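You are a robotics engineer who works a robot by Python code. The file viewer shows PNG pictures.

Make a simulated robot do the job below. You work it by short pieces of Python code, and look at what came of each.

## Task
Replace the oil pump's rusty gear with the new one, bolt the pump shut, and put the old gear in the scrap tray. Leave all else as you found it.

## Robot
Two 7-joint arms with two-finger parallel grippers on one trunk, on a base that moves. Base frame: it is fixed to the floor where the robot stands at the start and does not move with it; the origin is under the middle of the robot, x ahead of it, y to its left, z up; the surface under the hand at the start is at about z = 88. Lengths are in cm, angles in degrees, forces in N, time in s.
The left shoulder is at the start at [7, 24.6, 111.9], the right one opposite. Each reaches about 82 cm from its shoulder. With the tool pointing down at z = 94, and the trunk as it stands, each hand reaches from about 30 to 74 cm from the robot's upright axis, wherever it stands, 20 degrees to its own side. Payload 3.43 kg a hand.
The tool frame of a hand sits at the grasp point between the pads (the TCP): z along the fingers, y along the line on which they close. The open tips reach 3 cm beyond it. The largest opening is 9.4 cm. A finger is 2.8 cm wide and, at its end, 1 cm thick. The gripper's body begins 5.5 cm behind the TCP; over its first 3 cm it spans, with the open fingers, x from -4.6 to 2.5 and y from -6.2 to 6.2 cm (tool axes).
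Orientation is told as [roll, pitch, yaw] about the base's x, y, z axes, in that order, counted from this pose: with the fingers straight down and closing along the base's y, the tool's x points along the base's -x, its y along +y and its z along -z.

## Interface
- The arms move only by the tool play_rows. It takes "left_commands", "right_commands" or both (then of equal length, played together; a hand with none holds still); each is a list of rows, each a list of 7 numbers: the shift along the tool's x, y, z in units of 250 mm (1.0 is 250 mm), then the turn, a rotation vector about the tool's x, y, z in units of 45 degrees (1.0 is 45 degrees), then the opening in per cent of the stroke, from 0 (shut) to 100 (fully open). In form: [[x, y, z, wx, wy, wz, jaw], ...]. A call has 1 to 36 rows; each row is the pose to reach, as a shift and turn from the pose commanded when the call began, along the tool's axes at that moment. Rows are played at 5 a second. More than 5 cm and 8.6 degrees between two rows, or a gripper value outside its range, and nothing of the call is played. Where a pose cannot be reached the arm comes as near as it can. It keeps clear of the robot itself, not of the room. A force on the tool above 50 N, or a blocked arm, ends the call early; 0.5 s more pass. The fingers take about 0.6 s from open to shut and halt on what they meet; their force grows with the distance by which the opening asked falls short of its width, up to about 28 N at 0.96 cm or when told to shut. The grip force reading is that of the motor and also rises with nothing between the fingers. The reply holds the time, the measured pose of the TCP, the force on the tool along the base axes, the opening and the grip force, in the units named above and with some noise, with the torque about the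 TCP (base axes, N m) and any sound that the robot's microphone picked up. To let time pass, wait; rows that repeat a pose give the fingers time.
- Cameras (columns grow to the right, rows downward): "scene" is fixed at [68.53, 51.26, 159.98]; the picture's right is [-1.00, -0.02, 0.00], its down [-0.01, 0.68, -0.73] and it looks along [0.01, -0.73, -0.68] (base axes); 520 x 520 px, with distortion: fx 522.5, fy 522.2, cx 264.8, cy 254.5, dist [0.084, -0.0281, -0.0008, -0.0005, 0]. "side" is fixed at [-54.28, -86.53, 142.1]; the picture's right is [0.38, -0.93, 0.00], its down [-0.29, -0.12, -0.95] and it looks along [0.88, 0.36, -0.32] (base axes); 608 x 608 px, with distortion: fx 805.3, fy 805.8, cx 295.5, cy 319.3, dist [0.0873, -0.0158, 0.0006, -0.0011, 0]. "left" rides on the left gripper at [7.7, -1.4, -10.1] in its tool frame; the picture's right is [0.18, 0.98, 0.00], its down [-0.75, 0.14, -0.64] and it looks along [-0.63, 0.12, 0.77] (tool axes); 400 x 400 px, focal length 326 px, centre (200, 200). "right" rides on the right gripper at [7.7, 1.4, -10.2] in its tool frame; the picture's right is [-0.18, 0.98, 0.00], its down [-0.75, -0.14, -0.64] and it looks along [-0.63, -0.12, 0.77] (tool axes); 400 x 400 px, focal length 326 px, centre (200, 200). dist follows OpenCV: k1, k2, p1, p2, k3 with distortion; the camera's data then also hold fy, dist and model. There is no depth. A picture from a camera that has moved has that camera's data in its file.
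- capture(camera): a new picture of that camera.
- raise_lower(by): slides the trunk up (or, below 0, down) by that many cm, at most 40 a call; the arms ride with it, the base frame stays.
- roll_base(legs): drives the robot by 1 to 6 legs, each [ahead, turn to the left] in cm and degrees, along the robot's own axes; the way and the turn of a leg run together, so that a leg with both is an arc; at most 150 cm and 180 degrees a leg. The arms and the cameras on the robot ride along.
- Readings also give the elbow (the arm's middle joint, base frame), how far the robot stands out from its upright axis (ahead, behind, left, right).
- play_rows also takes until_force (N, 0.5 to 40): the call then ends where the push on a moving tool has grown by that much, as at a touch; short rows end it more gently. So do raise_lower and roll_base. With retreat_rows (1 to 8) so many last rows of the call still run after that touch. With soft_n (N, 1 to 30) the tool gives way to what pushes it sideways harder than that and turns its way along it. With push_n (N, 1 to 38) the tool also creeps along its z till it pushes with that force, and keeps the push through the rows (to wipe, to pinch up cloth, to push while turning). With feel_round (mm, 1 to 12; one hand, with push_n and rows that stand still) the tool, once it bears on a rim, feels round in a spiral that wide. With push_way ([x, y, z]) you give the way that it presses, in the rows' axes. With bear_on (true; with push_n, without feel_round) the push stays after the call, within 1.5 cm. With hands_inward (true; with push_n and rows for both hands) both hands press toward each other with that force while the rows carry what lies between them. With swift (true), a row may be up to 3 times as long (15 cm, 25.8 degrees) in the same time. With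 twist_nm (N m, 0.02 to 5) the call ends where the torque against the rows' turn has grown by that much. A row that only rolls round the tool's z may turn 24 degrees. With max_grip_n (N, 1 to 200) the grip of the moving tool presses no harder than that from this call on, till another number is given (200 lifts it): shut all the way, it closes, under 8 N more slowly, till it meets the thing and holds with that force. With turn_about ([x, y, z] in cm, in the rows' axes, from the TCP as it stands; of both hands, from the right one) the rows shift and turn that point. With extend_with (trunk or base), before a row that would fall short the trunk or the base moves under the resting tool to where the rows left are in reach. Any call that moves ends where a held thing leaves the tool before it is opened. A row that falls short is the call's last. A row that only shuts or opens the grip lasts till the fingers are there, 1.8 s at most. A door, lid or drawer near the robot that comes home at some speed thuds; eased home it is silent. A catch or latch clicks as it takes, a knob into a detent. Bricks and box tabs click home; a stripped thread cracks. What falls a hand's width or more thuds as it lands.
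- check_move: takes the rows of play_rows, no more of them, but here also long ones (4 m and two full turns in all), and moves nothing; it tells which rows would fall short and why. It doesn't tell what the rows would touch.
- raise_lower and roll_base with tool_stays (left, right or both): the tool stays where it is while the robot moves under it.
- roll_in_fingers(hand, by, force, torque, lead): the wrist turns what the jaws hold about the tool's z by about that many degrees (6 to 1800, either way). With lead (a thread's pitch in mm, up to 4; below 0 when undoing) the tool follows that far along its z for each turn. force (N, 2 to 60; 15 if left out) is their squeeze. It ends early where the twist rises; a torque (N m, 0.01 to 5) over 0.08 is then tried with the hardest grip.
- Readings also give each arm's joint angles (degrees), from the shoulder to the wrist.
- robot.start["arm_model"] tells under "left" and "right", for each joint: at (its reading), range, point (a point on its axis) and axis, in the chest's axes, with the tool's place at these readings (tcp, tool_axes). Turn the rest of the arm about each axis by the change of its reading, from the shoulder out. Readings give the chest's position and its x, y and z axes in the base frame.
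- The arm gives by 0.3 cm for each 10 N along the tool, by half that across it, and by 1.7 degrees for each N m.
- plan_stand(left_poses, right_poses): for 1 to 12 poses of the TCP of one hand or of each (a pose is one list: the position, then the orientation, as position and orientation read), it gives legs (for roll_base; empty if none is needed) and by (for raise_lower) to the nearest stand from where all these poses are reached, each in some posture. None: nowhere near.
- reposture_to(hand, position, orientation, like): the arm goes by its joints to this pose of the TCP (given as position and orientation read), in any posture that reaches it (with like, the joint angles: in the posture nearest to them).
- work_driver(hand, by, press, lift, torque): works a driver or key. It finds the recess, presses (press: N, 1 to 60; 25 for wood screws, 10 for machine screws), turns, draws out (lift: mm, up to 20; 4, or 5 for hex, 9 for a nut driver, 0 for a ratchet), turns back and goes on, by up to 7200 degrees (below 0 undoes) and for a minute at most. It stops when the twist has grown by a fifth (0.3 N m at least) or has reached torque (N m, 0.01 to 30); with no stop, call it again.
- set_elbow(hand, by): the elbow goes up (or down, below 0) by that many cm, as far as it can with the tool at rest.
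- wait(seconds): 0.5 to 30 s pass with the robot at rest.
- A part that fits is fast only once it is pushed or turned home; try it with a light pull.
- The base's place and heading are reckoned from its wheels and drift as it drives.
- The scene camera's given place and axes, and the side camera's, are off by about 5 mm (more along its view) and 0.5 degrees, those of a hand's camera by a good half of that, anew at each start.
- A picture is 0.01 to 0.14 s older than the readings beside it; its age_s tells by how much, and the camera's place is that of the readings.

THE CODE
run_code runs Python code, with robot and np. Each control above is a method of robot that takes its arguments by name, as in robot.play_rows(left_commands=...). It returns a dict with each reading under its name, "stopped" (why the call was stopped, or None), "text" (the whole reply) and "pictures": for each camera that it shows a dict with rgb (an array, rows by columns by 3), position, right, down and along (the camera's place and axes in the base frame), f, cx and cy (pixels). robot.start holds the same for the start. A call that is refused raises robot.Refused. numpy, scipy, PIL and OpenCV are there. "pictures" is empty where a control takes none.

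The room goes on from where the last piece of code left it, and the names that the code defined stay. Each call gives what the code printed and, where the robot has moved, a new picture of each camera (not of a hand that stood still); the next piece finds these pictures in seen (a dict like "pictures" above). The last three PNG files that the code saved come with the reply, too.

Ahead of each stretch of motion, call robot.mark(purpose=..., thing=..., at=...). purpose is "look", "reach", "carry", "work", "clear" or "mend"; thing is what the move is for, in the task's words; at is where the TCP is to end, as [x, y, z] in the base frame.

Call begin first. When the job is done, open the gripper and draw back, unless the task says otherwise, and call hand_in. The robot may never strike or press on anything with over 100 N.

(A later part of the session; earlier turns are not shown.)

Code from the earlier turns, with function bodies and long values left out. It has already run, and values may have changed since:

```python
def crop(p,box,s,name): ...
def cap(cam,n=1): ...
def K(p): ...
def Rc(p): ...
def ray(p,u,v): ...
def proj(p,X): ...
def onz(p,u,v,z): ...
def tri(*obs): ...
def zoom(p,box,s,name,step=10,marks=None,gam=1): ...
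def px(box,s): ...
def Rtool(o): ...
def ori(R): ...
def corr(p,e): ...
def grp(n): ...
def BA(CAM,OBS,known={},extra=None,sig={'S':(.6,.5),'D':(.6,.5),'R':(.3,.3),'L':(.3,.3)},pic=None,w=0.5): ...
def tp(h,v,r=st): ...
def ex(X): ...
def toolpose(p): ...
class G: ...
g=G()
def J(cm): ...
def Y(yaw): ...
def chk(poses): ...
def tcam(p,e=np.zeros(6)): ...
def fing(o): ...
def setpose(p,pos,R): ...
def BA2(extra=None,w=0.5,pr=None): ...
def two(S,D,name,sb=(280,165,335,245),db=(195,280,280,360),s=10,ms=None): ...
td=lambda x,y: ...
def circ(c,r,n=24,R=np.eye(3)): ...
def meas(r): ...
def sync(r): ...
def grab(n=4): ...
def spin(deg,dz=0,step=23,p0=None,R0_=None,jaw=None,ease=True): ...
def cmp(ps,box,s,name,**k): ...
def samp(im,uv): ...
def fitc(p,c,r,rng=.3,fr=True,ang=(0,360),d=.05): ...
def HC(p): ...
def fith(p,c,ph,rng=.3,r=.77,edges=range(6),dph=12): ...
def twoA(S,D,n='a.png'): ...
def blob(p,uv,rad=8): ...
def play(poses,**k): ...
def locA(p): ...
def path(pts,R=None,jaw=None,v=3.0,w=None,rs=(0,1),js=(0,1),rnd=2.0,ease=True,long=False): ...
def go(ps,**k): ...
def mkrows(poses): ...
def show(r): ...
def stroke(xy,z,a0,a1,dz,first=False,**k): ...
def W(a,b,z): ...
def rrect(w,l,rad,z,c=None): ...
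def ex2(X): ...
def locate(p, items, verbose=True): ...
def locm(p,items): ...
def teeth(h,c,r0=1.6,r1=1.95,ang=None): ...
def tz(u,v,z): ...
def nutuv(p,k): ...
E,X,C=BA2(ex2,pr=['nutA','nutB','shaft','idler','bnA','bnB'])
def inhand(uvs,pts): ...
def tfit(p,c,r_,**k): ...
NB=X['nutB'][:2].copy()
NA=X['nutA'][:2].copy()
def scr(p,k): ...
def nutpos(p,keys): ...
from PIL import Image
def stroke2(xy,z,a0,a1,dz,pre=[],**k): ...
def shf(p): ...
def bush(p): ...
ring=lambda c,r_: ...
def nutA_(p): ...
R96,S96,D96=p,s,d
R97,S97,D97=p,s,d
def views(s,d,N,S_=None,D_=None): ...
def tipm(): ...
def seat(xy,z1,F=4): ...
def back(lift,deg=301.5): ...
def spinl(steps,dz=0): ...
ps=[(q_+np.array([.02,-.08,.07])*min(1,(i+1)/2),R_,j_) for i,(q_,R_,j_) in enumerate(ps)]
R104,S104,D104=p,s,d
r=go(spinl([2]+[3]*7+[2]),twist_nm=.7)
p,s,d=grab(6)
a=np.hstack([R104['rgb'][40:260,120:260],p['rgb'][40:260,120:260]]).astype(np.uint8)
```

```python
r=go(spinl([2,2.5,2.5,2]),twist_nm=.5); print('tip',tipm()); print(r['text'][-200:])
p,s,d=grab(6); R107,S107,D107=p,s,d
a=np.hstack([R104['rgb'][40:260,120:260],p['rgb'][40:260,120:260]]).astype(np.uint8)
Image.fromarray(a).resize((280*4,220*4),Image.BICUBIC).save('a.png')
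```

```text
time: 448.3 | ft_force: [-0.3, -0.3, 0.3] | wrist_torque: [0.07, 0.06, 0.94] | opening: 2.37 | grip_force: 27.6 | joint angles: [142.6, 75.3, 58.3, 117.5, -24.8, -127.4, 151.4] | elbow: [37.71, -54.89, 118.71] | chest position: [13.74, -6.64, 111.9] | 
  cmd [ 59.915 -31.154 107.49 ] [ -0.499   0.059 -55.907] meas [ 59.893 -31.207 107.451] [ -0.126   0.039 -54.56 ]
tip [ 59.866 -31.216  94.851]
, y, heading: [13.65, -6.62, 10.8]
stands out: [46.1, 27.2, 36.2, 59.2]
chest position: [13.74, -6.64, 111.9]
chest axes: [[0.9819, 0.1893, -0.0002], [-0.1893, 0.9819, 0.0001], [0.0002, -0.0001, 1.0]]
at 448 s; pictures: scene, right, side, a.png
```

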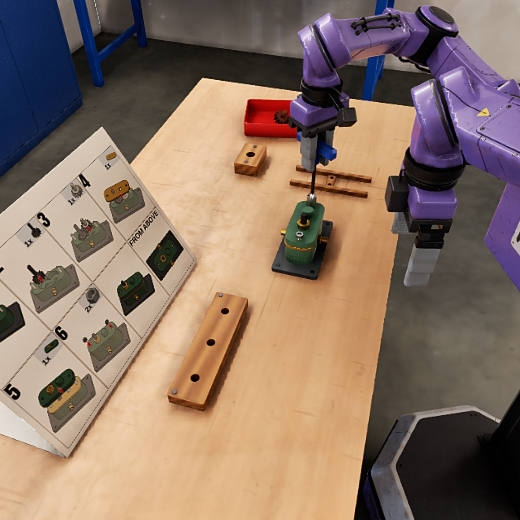

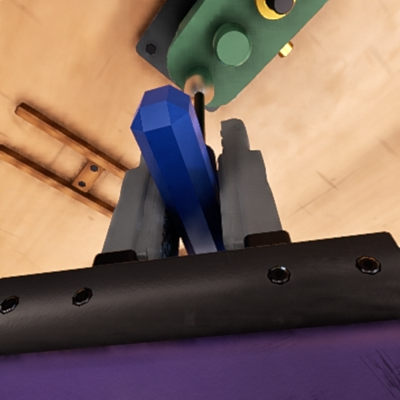

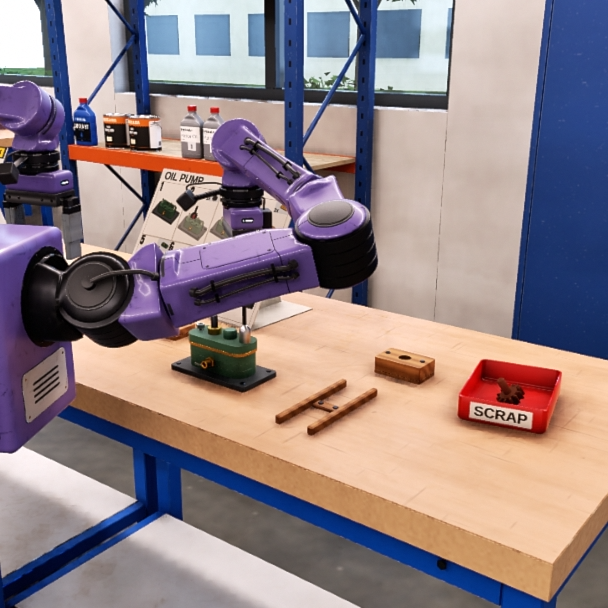

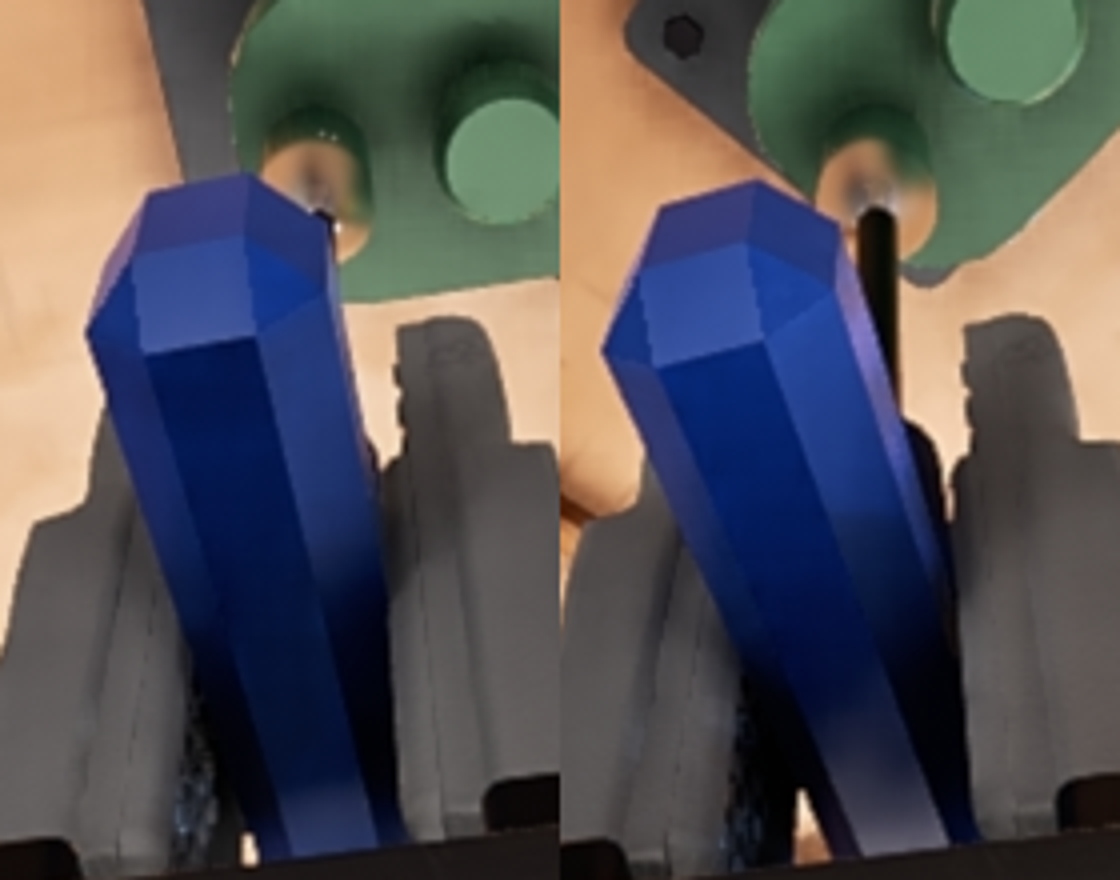

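```python
robot.mark(purpose="clear",thing="second nut: take the socket off",at=[*NB,109])
r=play([(g.p.copy(),Y(-50.5),0),(g.p.copy(),Y(-46),0)])
assert abs(r['right_wrist_torque'][2])<.3
robot.mark(purpose="carry",thing="nut driver onto the first nut",at=[*NA,107.7])
p0,R0_=g.p.copy(),g.R
first=[(p0+[0,0,.5],R0_,0),(p0+[0,0,1.2],R0_,0)]
g.p=first[-1][0]
ps=first+path([[*p0[:2],111.8],[*NA,111.8],[*NA,109.5]],R=Y(194.5),v=2.6,rnd=1.2,long=True,ease=False)
g.p=p0
ps+=[(np.r_[NA,z],Y(194.5),0) for z in (109.2,109.0,108.88)]
print(len(ps))
r=go(ps); print('tip',tipm())
p,s,d=grab(6); R108,S108,D108=p,s,d
views(s,d,NA)
a=np.hstack([R96['rgb'][40:160,130:230],p['rgb'][40:160,130:230]]).astype(np.uint8)
Image.fromarray(a).resize((200*7,120*7),Image.BICUBIC).save('b.png')
h=HC(p)
for k in ('p_farA','p_nearA','p_farB','p_nearB','shaft','boss','nutB'): print(k,proj(h,X[k]))
```

```text
time: 449.3 | ft_force: [0.2, 0.5, 0.4] | wrist_torque: [-0.01, 0.0, 0.01] | opening: 2.21 | grip_force: 28.4 | joint angles: [141.8, 75.5, 59.0, 117.5, -24.9, -127.5, 143.1] | elbow: [37.29, -54.9, 118.64] | chest position: [13.73, -6.64, 111.9] | 
  cmd [ 59.915 -31.154 107.49 ] [  0.   0. -46.] meas [ 59.965 -31.244 107.458] [ -0.213   0.046 -46.12 ]
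34
time: 456.4 | ft_force: [0.0, -0.2, -1.0] | wrist_torque: [0.02, 0.01, -0.02] | opening: 2.21 | grip_force: 28.0 | joint angles: [98.1, 56.8, 107.0, 108.6, -20.8, -143.9, -72.3] | elbow: [47.14, -48.31, 115.28] | chest position: [13.75, -6.64, 111.93] | 
  cmd [ 62.639 -21.364 108.88 ] [   0.     0.  -165.5] meas [ 62.667 -21.259 108.847] [   0.097    0.093 -165.307]
tip [ 62.692 -21.274  96.247]
p_farA [[186.737  -2.323]]
p_nearA [[163.747  78.514]]
p_farB [[342.814  62.462]]
p_nearB [[302.837 127.27 ]]
shaft [[244.978 105.394]]
boss [[285.573 110.728]]
nutB [[320.101 119.792]]
at 456 s; pictures: scene, right, side, a.png, b.png
```

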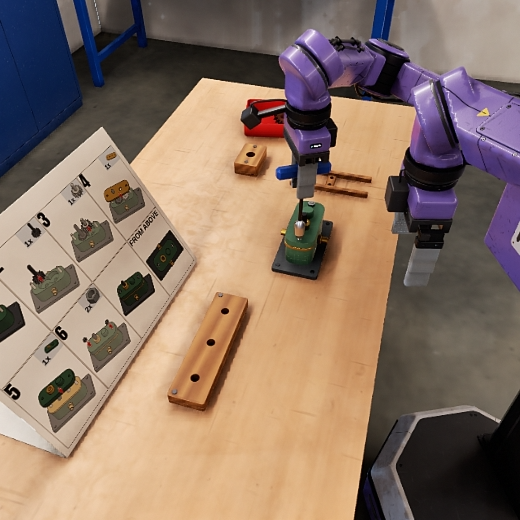

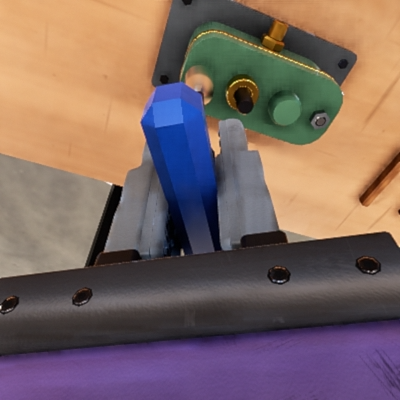

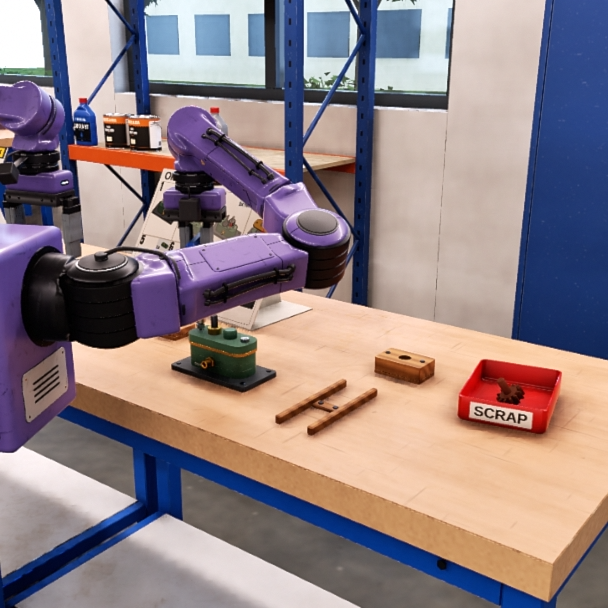

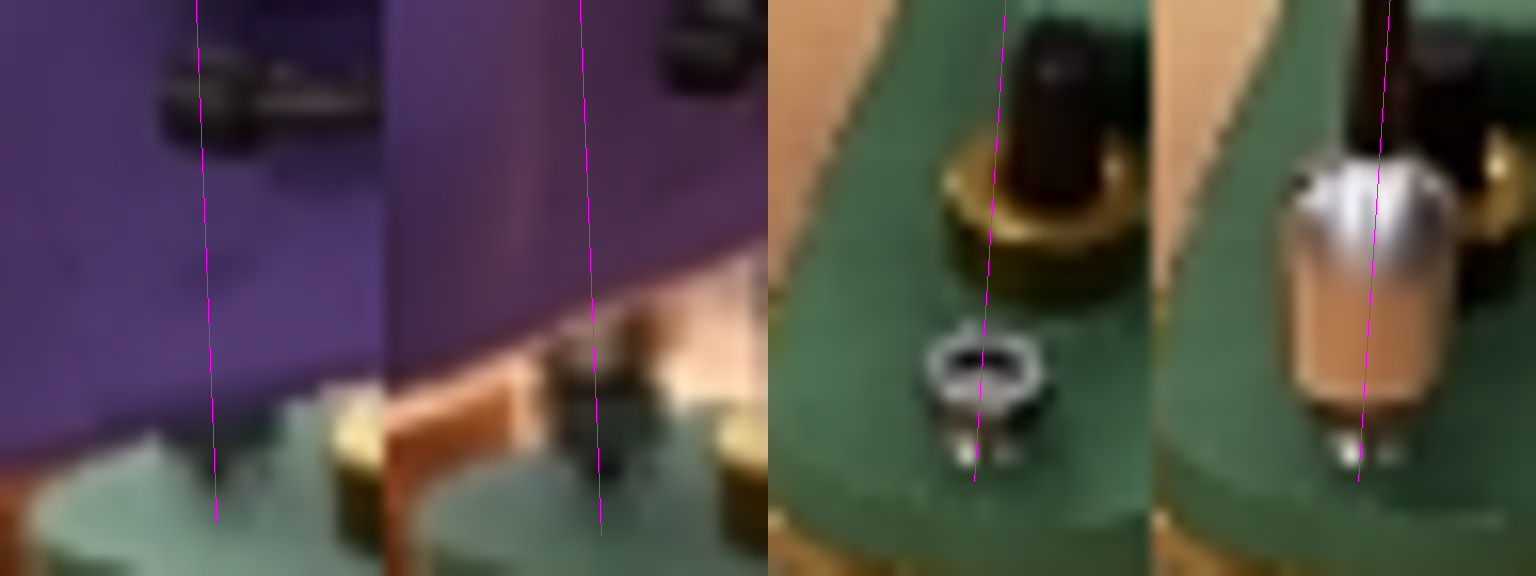

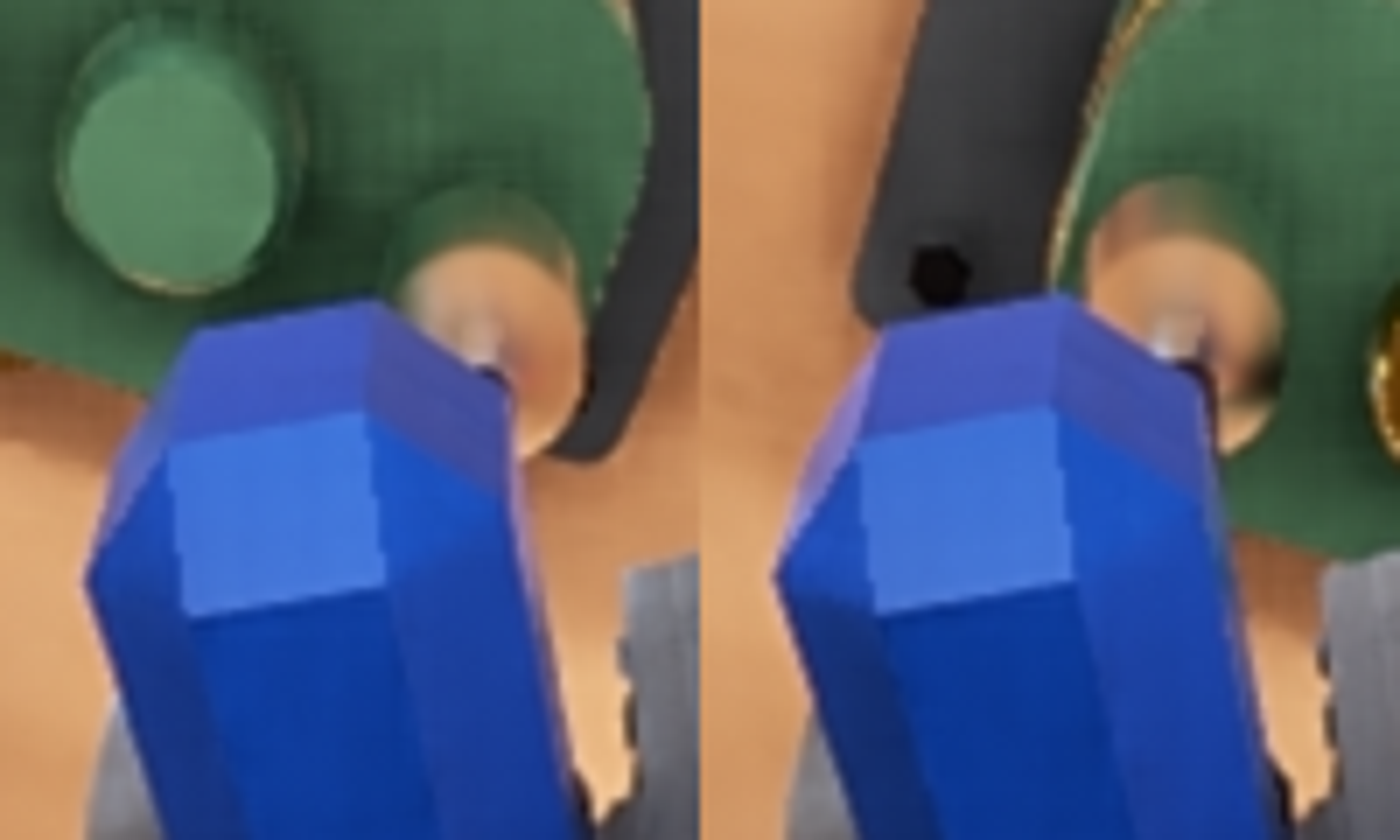

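```python
h=HC(p)
print('nut B',fith(h,np.r_[NB,95.42],45)[:3])
q=locm(p,[(k,scr(p,k)) for k in ('p_farB','p_nearA')]+[('shaft',shf(p))])
sk=tfit(p,[0,0,12.6],.97,rng=.1,fr=False,ang=(-90,90)); print(sk, tfit(p,[0,0,10.6],.97,rng=.1,fr=False,ang=(60,150)))
print('tip',q+p['tR']@[0.03,-.01,12.6],NA)
# reference: the first seating at B (same yaw)
q=locm(R97,[('p_farB',scr(R97,'p_farB')),('shaft',shf(R97))]); print('tip B seated',q+R97['tR']@[-0.04,0,12.6],NB)
zoom(p,(290,90,350,150),14,'a.png')
```

```text
nut B (array([ 59.874, -31.212,  95.42 ]), np.float64(44.02440069606237), np.float64(0.7615375338440582))
  shaft [ 61.684 -24.624  97.974] 0.49820989482671435 5.851708414143356
locate [ 62.754 -21.228 108.839] d [ 0.087  0.03  -0.007] res [ 0.151 -0.15   0.206  0.071 -0.287 -0.007]
(array([ 0.034,  0.004, 12.6  ]), 0.97, np.float64(5.711247966849228)) (array([-0.075,  0.012, 10.6  ]), 0.97, np.float64(6.477079721781034))
tip [ 62.806 -21.226  96.239] [ 62.639 -21.364]
  shaft [ 61.778 -24.522  97.974] 0.5309089318450809 6.484633995666106
locate [ 60.068 -31.294 107.623] d [ 0.013 -0.057  0.012] res [ 0.077 -0.296 -0.019  0.238]
tip B seated [ 59.964 -31.266  95.023] [ 59.939 -31.215]
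at 456 s; pictures: a.png
```

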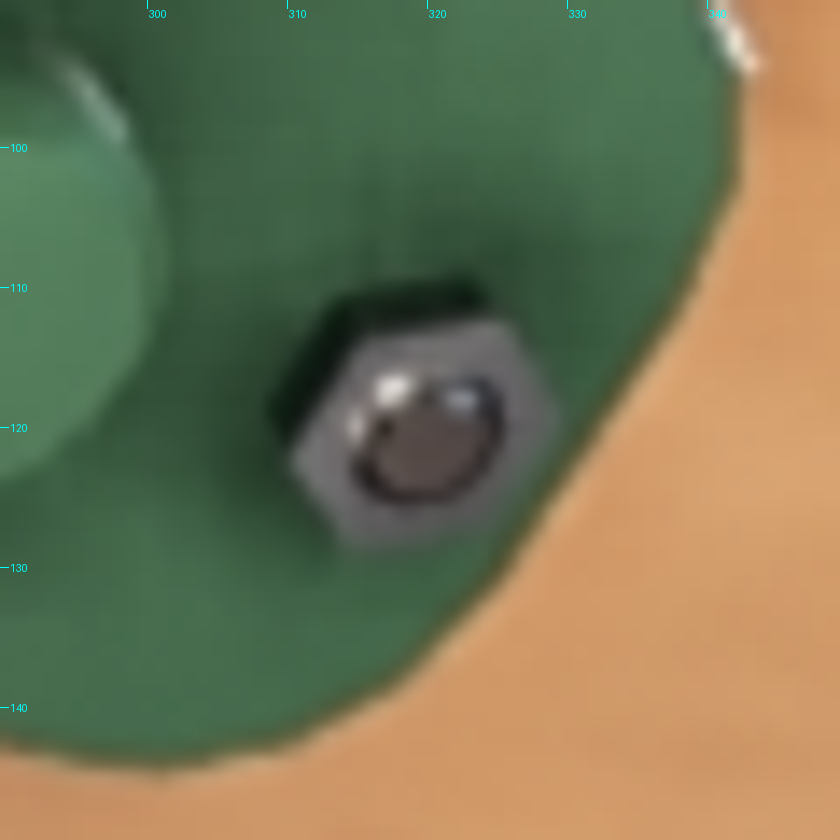

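```python
xy=g.p[:2]+np.array([-.09,-.13])
r=play([(np.r_[xy,z],g.R,0) for z in (108.8,108.66,108.45,108.2,107.9,107.62)],until_force=4); print('tip',tipm())
p,s,d=grab(6); R109,S109,D109=p,s,d
def sockA(p):
    h=HC(p); ks=[k for k in ('p_farA','p_nearA','p_farB','p_nearB') if (lambda uv: 10<uv[0]<390 and 10<uv[1]<200 and not (135<uv[0]<225 and uv[1]>60))(proj(h,X[k])[0])]
    print(ks); return ks
if not r['stopped']:
    robot.mark(purpose="work",thing="first nut: run it down with the nut driver",at=[*NA,107.5])
    r=go(spin(-240,dz=-.05),twist_nm=.35); print('tip',tipm())
    if not r['stopped']: r=back(1.15,deg=301.5)
    p,s,d=grab(6); R110,S110,D110=p,s,d
views(s,d,NA)
h=HC(p)
for k in ('p_farA','p_nearA','p_farB','p_nearB','shaft','boss','nutB'): print(k,proj(h,X[k]))
```

```text
time: 458.0 | ft_force: [-0.6, 0.5, -0.5] | wrist_torque: [0.01, 0.05, -0.01] | opening: 2.21 | grip_force: 28.0 | joint angles: [95.7, 57.7, 107.7, 110.0, -23.5, -142.0, -73.7] | elbow: [46.97, -48.84, 114.67] | chest position: [13.74, -6.63, 111.93] | 
  cmd [ 62.549 -21.494 107.62 ] [   0.     0.  -165.5] meas [ 62.567 -21.388 107.534] [   0.013    0.075 -165.399]
tip [ 62.584 -21.387  94.934]
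time: 461.2 | ft_force: [0.0, -0.8, -1.3] | wrist_torque: [0.1, -0.06, 0.04] | opening: 2.21 | grip_force: 27.6 | joint angles: [140.1, 54.1, 56.1, 110.1, -26.7, -108.8, 138.2] | elbow: [42.44, -48.4, 125.3] | chest position: [13.76, -6.63, 111.85] | 
  cmd [ 62.549 -21.494 107.57 ] [  0.    0.  -45.5] meas [ 62.508 -21.46  107.59 ] [  0.064  -0.141 -45.051]
tip [ 62.54  -21.472  94.99 ]
time: 465.2 | ft_force: [0.0, 0.2, -0.9] | wrist_torque: [0.01, -0.01, -0.01] | opening: 2.21 | grip_force: 28.0 | joint angles: [95.3, 57.0, 110.1, 109.2, -19.8, -146.3, -131.6] | elbow: [47.3, -48.59, 114.58] | chest position: [13.74, -6.63, 111.94] | 
  cmd [ 62.549 -21.494 108.72 ] [   0.    0. -104.] meas [ 62.435 -21.493 108.683] [  -0.088   -0.022 -103.934]
tip [ 62.415 -21.493  96.083]
p_farA [[237.267  11.098]]
p_nearA [[155.646  25.611]]
p_farB [[248.082 161.983]]
p_nearB [[187.329 169.847]]
shaft [[207.656 131.474]]
boss [[213.164 159.363]]
nutB [[217.362 184.795]]
at 465 s; pictures: scene, right, side, a.png
```

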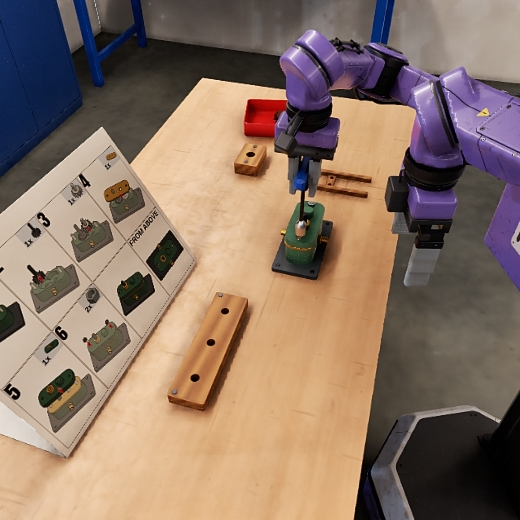

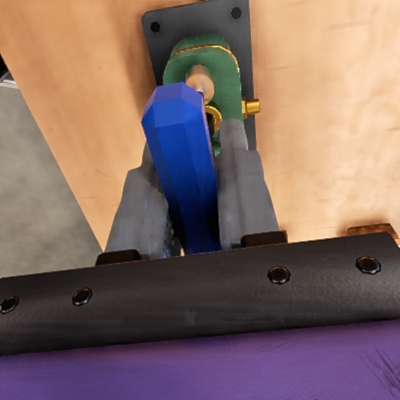

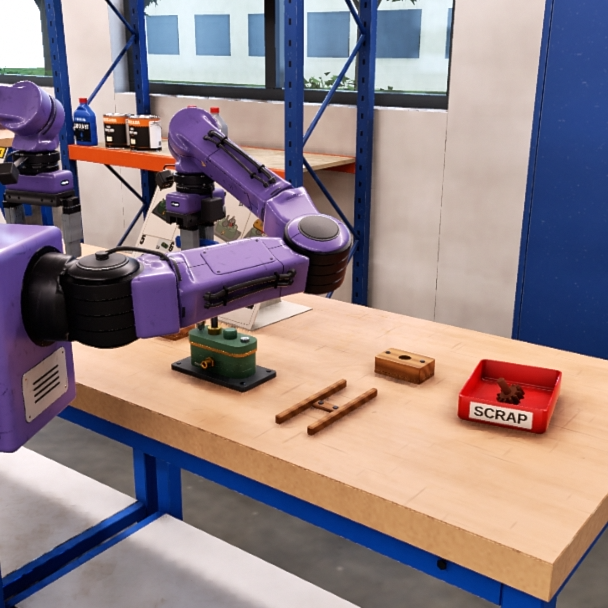

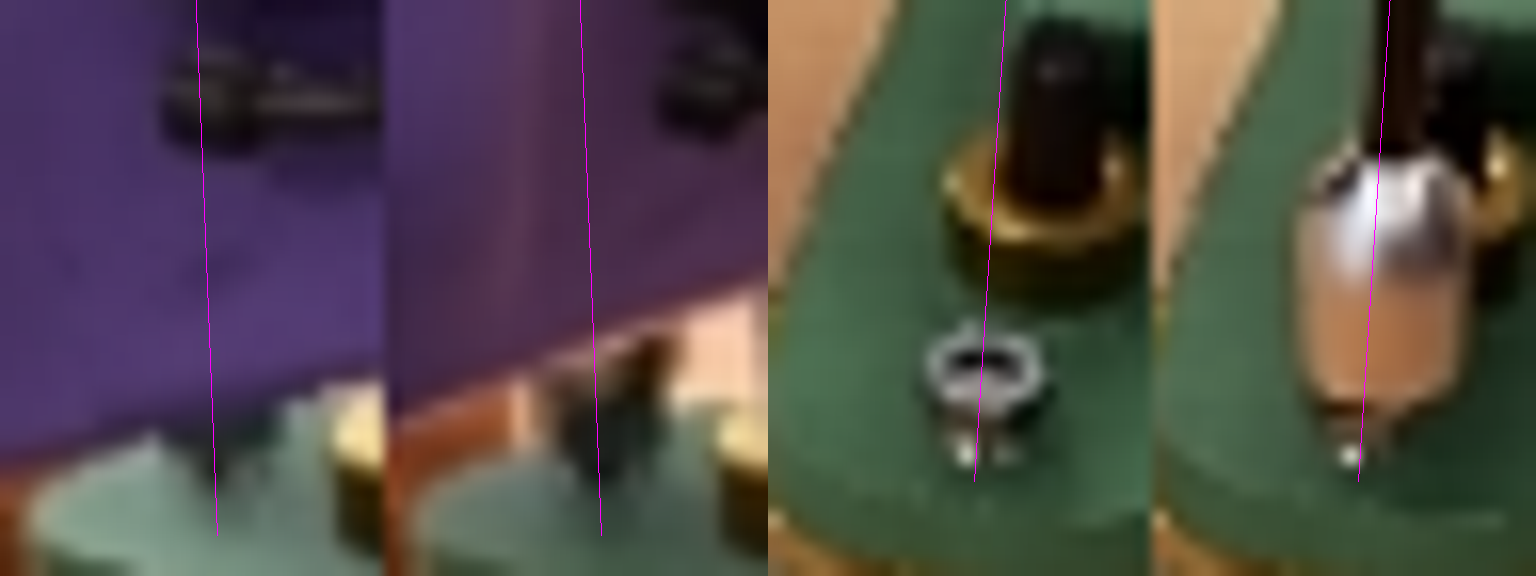

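```python
def tipv(p):
    q=locm(p,[(k,scr(p,k)) for k in sockA(p) if not (k=='p_farB' and proj(HC(p),X[k])[0,0]<280)]); t=q+p['tR']@[.02,0,12.6]; print('tip by picture',t); return t
t0=tipv(R109); t1=tipv(R110)
TG=NA+np.array([.02,0.0])
dxy=TG-t1[:2]; print(dxy); assert np.linalg.norm(dxy)<.35
r=seat(g.p[:2]+dxy*.85,107.55)
if not r['stopped']:
    p,s,d=grab(4); tipv(p)
    r=go(spin(-301.5,dz=-.03),twist_nm=.35); print('tip',tipm())
    if not r['stopped']: r=back(1.1)
p,s,d=grab(6); R111,S111,D111=p,s,d; t1=tipv(p)
views(s,d,NA)
```

```text
['p_farB', 'p_nearB']
locate [ 62.613 -21.031 107.652] d [0.046 0.357 0.118] res [ 3.73  -0.679 -4.657  1.101]
tip by picture [ 62.649 -21.025  95.052]
['p_farA', 'p_nearA', 'p_farB']
locate [ 62.562 -21.441 108.686] d [0.128 0.052 0.003] res [ 0.149 -0.232 -0.065  0.175]
tip by picture [ 62.547 -21.422  96.086]
[0.113 0.058]
time: 466.7 | ft_force: [-0.5, -1.0, -0.8] | wrist_torque: [-0.01, 0.07, -0.01] | opening: 2.21 | grip_force: 28.2 | joint angles: [92.8, 57.3, 111.0, 109.9, -22.5, -144.7, -132.7] | elbow: [47.29, -48.39, 113.83] | chest position: [13.74, -6.64, 111.94] | 
  cmd [ 62.645 -21.444 107.55 ] [   0.    0. -104.] meas [ 62.639 -21.48  107.537] [  -0.165    0.127 -104.006]
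tip [ 62.611 -21.444  94.937]
['p_farA', 'p_nearA', 'p_farB']
locate [ 62.685 -21.404 107.537] d [ 0.046  0.076 -0.   ] res [ 0.051 -0.127 -0.043  0.068]
tip by picture [ 62.661 -21.349  94.937]
time: 470.2 | ft_force: [-0.3, 0.1, -2.6] | wrist_torque: [0.0, 0.03, 0.01] | opening: 2.21 | grip_force: 28.4 | joint angles: [149.8, 48.6, 43.5, 109.8, -24.2, -100.3, 130.0] | elbow: [41.1, -46.96, 128.8] | chest position: [13.81, -6.58, 111.89] | 
  cmd [ 62.645 -21.444 107.52 ] [  0.    0.  -45.5] meas [ 62.634 -21.435 107.503] [ -0.022   0.19  -44.868]
tip [ 62.6   -21.409  94.903]
time: 474.1 | ft_force: [0.1, -0.3, -1.1] | wrist_torque: [0.0, 0.02, -0.03] | opening: 2.21 | grip_force: 28.3 | joint angles: [95.5, 56.9, 109.7, 108.8, -20.1, -146.0, -132.1] | elbow: [47.1, -48.35, 114.57] | chest position: [13.84, -6.7, 111.9] | 
  cmd [ 62.645 -21.444 108.62 ] [   0.    0. -104.] meas [ 62.635 -21.406 108.629] [  -0.093    0.1   -103.808]
tip [ 62.621 -21.379  96.029]
['p_farA', 'p_nearA', 'p_farB']
locate [ 62.683 -21.449 108.63 ] d [ 0.048 -0.043  0.001] res [ 0.025 -0.005  0.032  0.021]
tip by picture [ 62.673 -21.403  96.03 ]
at 474 s; pictures: scene, side, a.png
```

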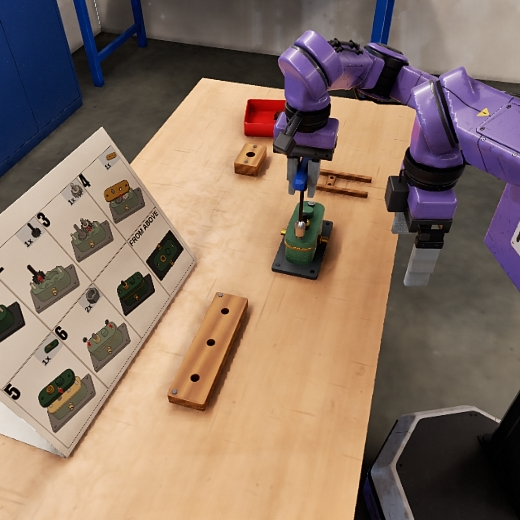

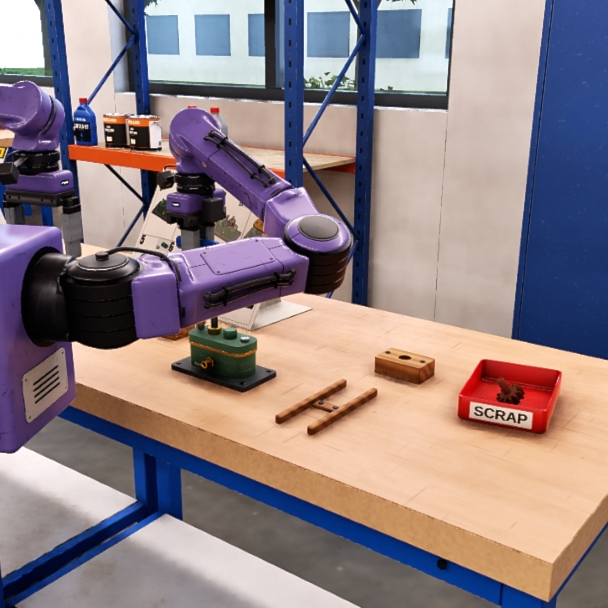

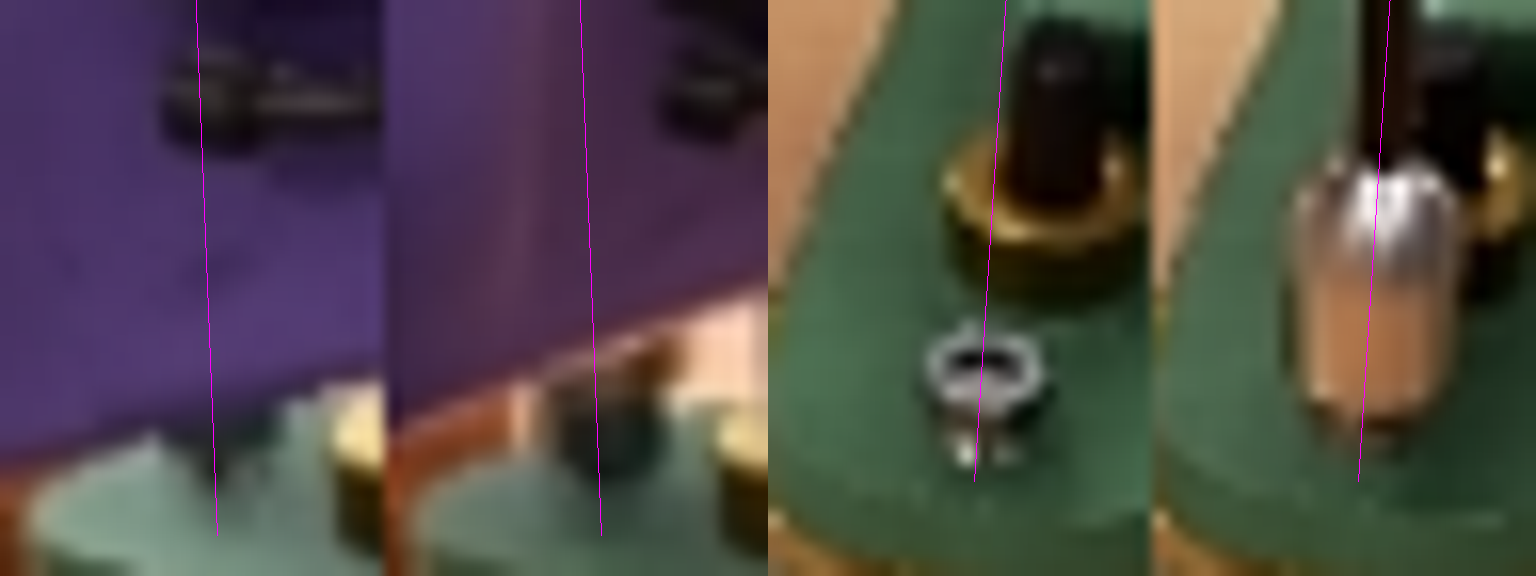

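```python
TG=np.array([62.65,-21.385])
dxy=TG-t1[:2]; print(dxy); assert np.linalg.norm(dxy)<.35
r=seat(g.p[:2]+dxy*.8,107.52)
if not r['stopped']:
    r=go(spin(-301.5,dz=-.02),twist_nm=.35); print('tip',tipm())
    if not r['stopped']: r=back(1.0)
p,s,d=grab(6); R112,S112,D112=p,s,d; t1=tipv(p)
views(s,d,NA)
```

```text
[-0.023  0.018]
time: 475.5 | ft_force: [0.3, 0.0, -1.0] | wrist_torque: [0.03, -0.11, 0.01] | opening: 2.21 | grip_force: 28.5 | joint angles: [94.7, 57.1, 110.0, 109.4, -21.1, -145.2, -132.5] | elbow: [47.23, -48.71, 114.33] | chest position: [13.84, -6.69, 111.9] | stopped in row 5 (right hand): the force on the tool changed by as much as was asked; the commanded pose now lies on the row's line, as far along as the tool got | 
  cmd [ 62.626 -21.43  108.227] [   0.    0. -104.] meas [ 62.569 -21.466 108.227] [  -0.       0.115 -103.803]
tip [ 62.575 -21.441  95.627]
['p_farA', 'p_nearA', 'p_farB']
locate [ 62.626 -21.375 108.222] d [ 0.056  0.091 -0.004] res [ 0.013 -0.034  0.    -0.052]
tip by picture [ 62.636 -21.331  95.622]
at 476 s; pictures: scene, right, side, a.png
```

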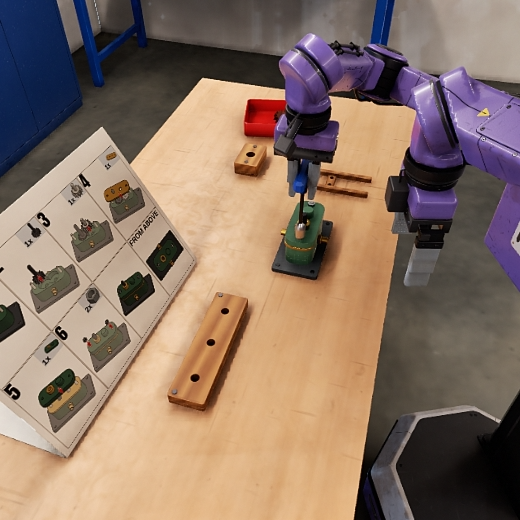

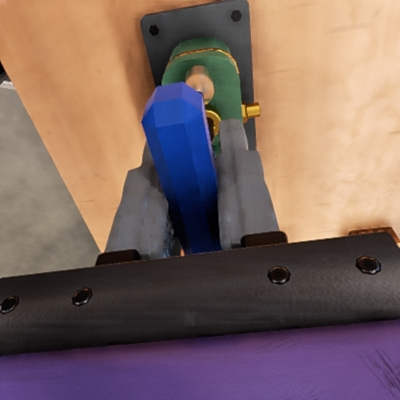

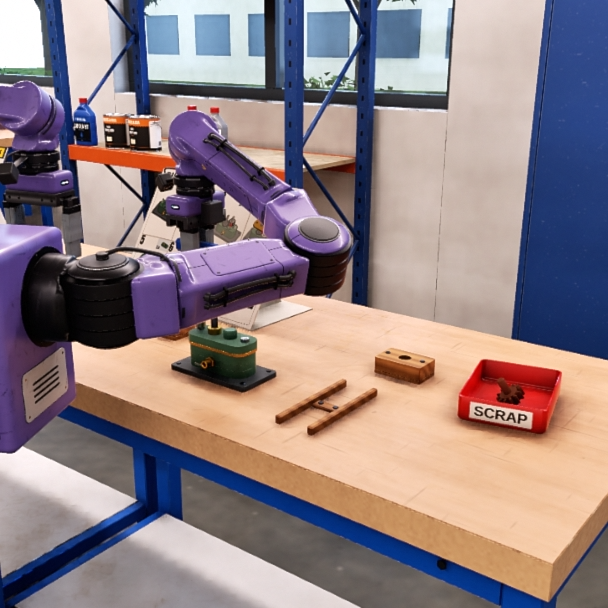

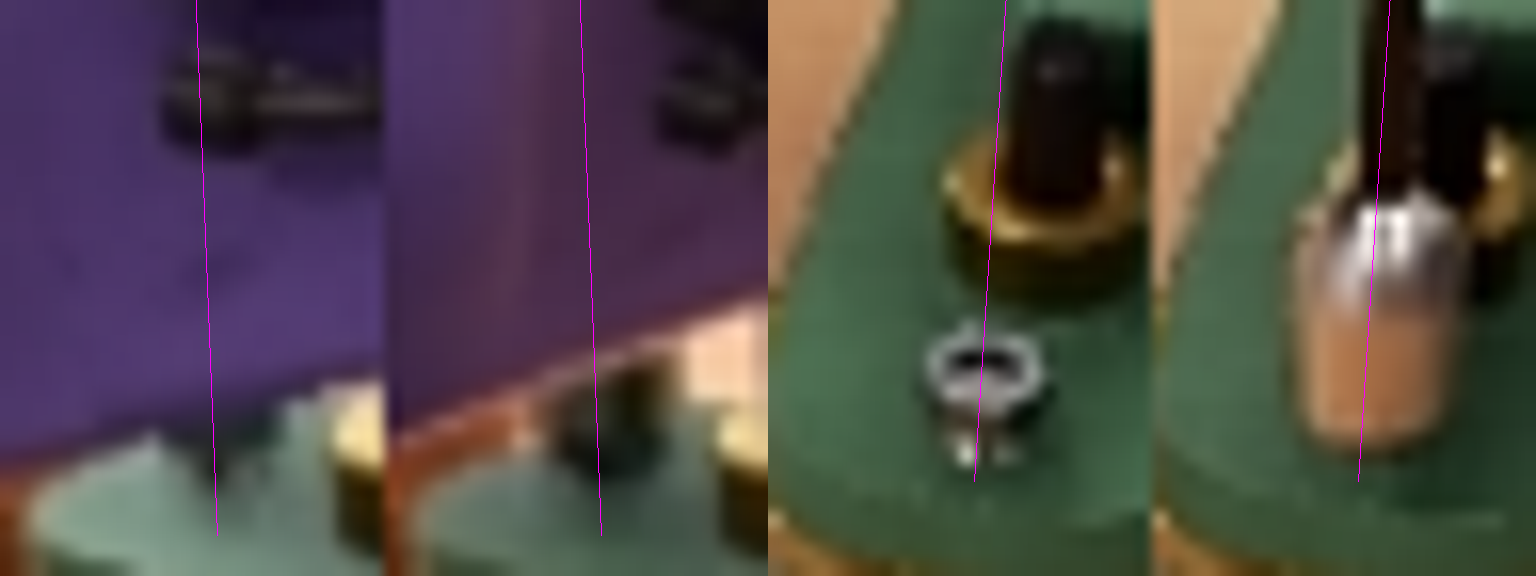

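```python
ps=spinl([5]+[9]*10+[14,19]+[22]*7+[12.5,7])
ps=[(q_+[.02,-.05,0],R_,j_) for q_,R_,j_ in ps]
r=play(ps,push_n=5,twist_nm=.3); print('tip',tipm()); print(r['text'][-200:])
p,s,d=grab(6); R113,S113,D113=p,s,d
views(s,d,NA)
a=np.hstack([R108['rgb'][40:160,130:230],p['rgb'][40:160,130:230]]).astype(np.uint8)
Image.fromarray(a).resize((200*7,120*7),Image.BICUBIC).save('b.png')
```

```text
time: 480.5 | ft_force: [1.6, 0.3, 4.1] | wrist_torque: [0.03, -0.11, 0.04] | opening: 2.21 | grip_force: 28.2 | joint angles: [161.1, 37.8, 27.9, 110.2, -17.9, -87.8, 117.6] | elbow: [38.23, -44.04, 133.53] | chest position: [13.82, -6.67, 111.9] | 
sync [ 62.466 -21.452 107.289] [  0.117   0.047 -45.617]
  cmd [ 62.466 -21.452 107.289] [  0.117   0.047 -45.617] meas [ 62.49  -21.447 107.412] [  0.287  -0.048 -45.549]
tip [ 62.543 -21.411  94.812]
robot x, y, heading: [13.65, -6.62, 10.8]
stands out: [50.9, 27.2, 36.3, 49.1]
chest position: [13.82, -6.67, 111.9]
chest axes: [[0.9819, 0.1893, 0.0], [-0.1893, 0.9819, -0.0001], [0.0, 0.0002, 1.0]]
at 481 s; pictures: scene, right, side, a.png, b.png
```

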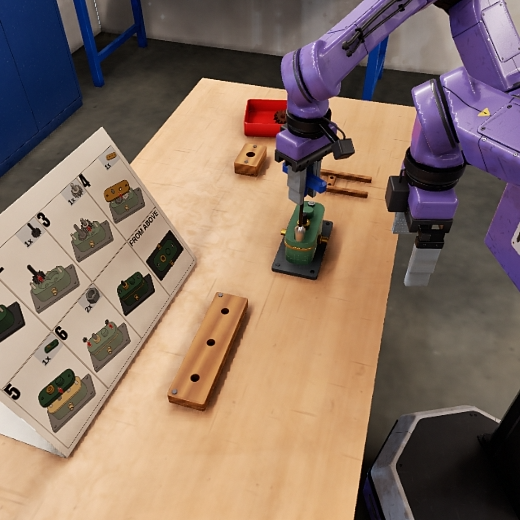

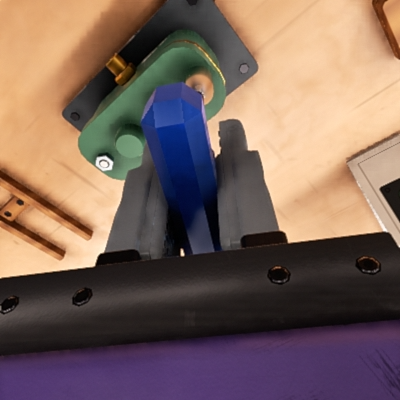

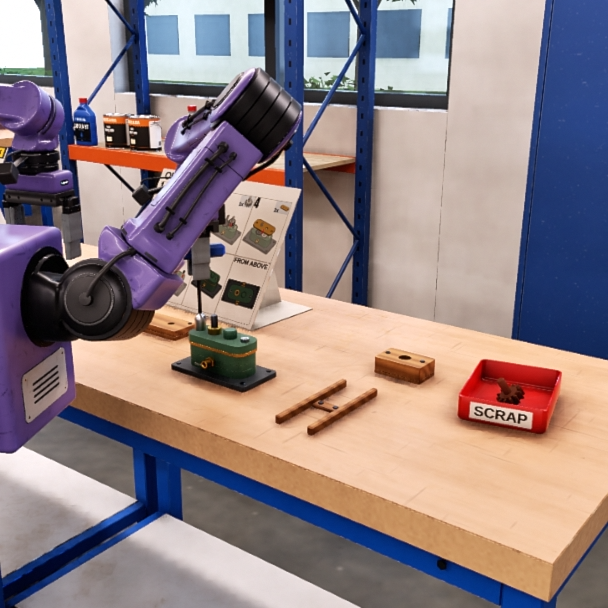

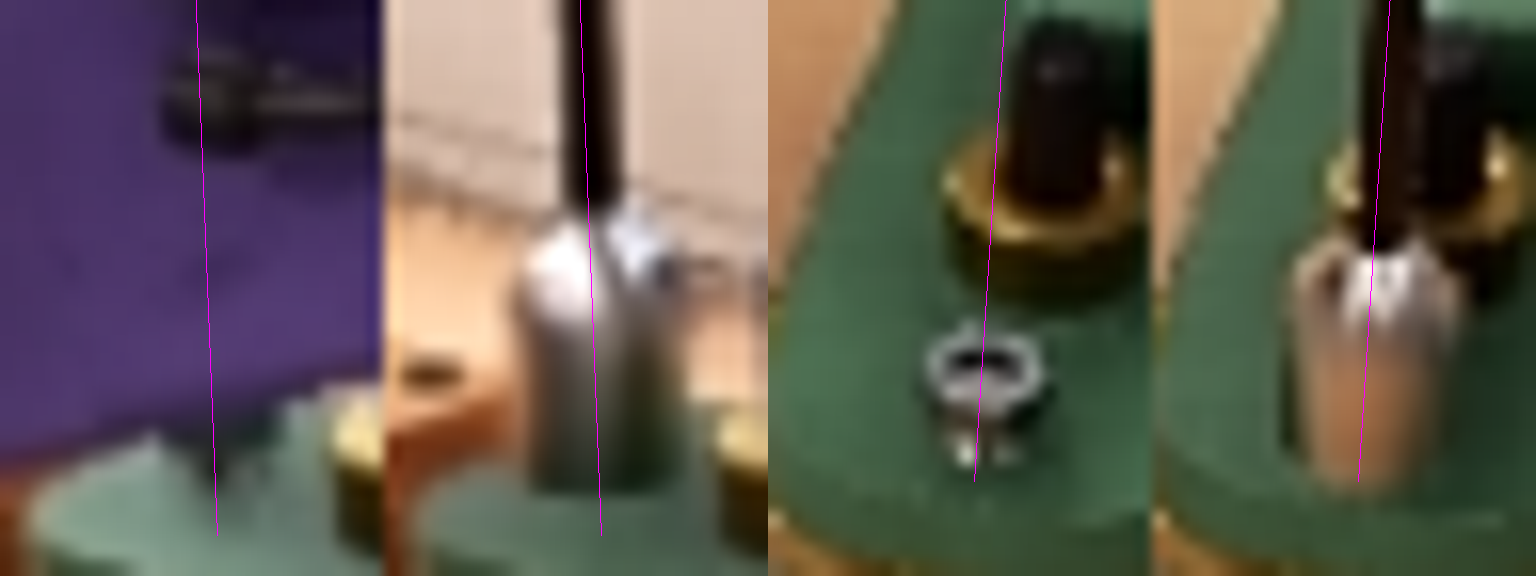

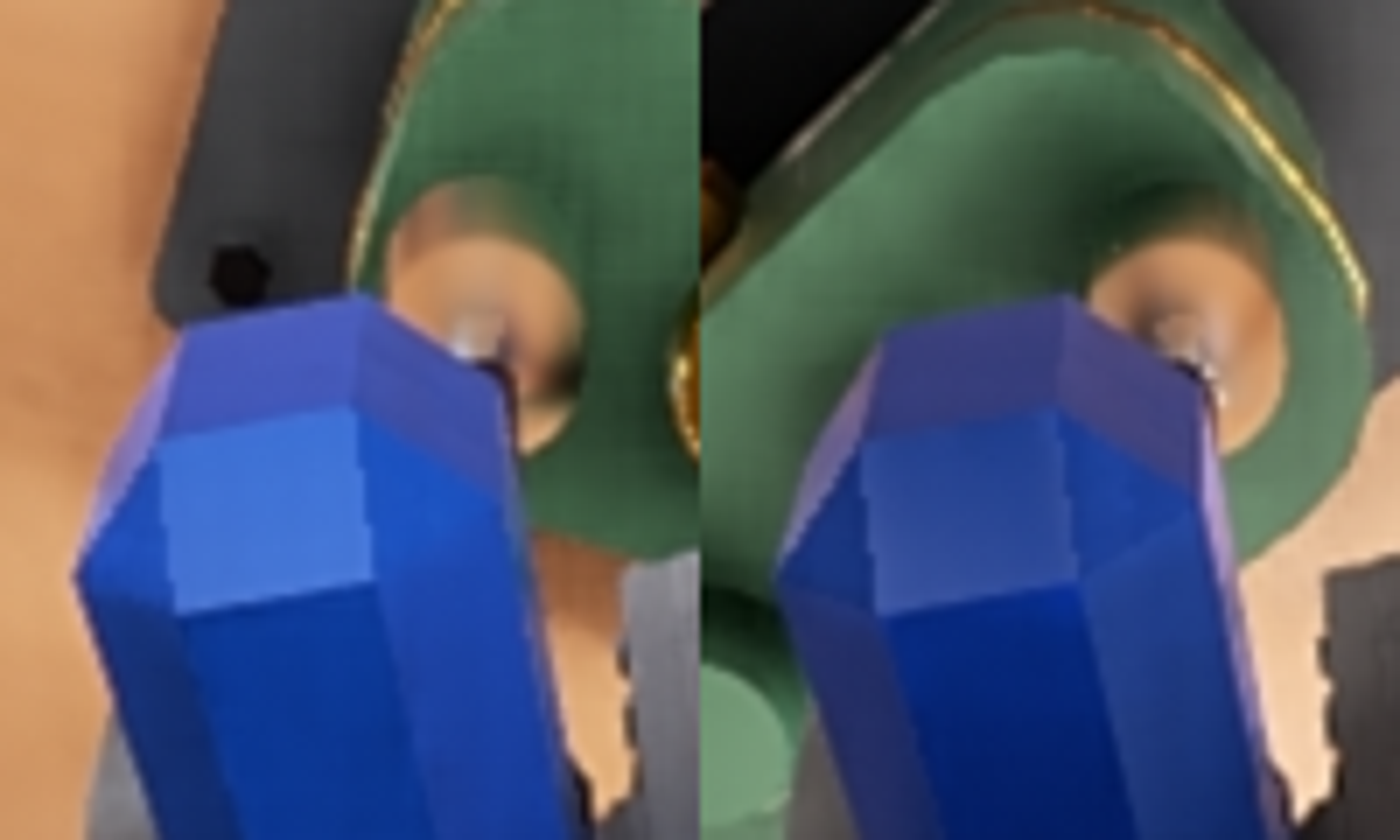

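```python
up=g.p+[.09,.02,1.2]
r=go([(g.p+[.06,.01,.6],Y(-45.6),0),(up,Y(-45.6),0)]+spin(300.3,p0=up,R0_=Y(-45.6)))
p,s,d=grab(6); t1=tipv(p)
dxy=TG-t1[:2]; print(dxy); assert np.linalg.norm(dxy)<.4
r=seat(g.p[:2]+dxy*.8,107.5)
p,s,d=grab(6); R114,S114,D114=p,s,d; t1=tipv(p)
views(s,d,NA)
```

```text
time: 484.5 | ft_force: [0.0, 0.0, -0.8] | wrist_torque: [-0.02, 0.01, 0.02] | opening: 2.21 | grip_force: 28.0 | joint angles: [106.0, 58.4, 97.2, 109.3, -24.2, -135.5, -139.9] | elbow: [46.15, -49.02, 117.03] | chest position: [13.85, -6.71, 111.89] | 
  cmd [ 62.556 -21.432 108.489] [   0.     0.  -105.3] meas [ 62.518 -21.527 108.435] [   0.155    0.071 -104.966]
['p_farA', 'p_nearA', 'p_farB']
locate [ 62.659 -21.415 108.434] d [ 0.141  0.111 -0.001] res [ 0.141 -0.136 -0.071  0.023]
tip by picture [ 62.701 -21.39   95.834]
[-0.051  0.005]
time: 486.1 | ft_force: [0.6, 0.2, -0.4] | wrist_torque: [0.04, 0.07, -0.02] | opening: 2.21 | grip_force: 28.2 | joint angles: [104.8, 58.7, 97.2, 109.9, -25.9, -134.3, -140.6] | elbow: [46.18, -48.95, 116.8] | chest position: [13.84, -6.68, 111.89] | 
  cmd [ 62.516 -21.428 107.5  ] [   0.     0.  -105.3] meas [ 62.694 -21.357 107.536] [   0.046   -0.042 -105.146]
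tip [ 62.701 -21.369  94.936]
['p_farA', 'p_nearA', 'p_farB']
locate [ 62.66  -21.334 107.539] d [-0.034  0.024  0.003] res [-0.005 -0.171 -0.032  0.179]
tip by picture [ 62.672 -21.326  94.939]
at 486 s; pictures: scene, right, side, a.png
```

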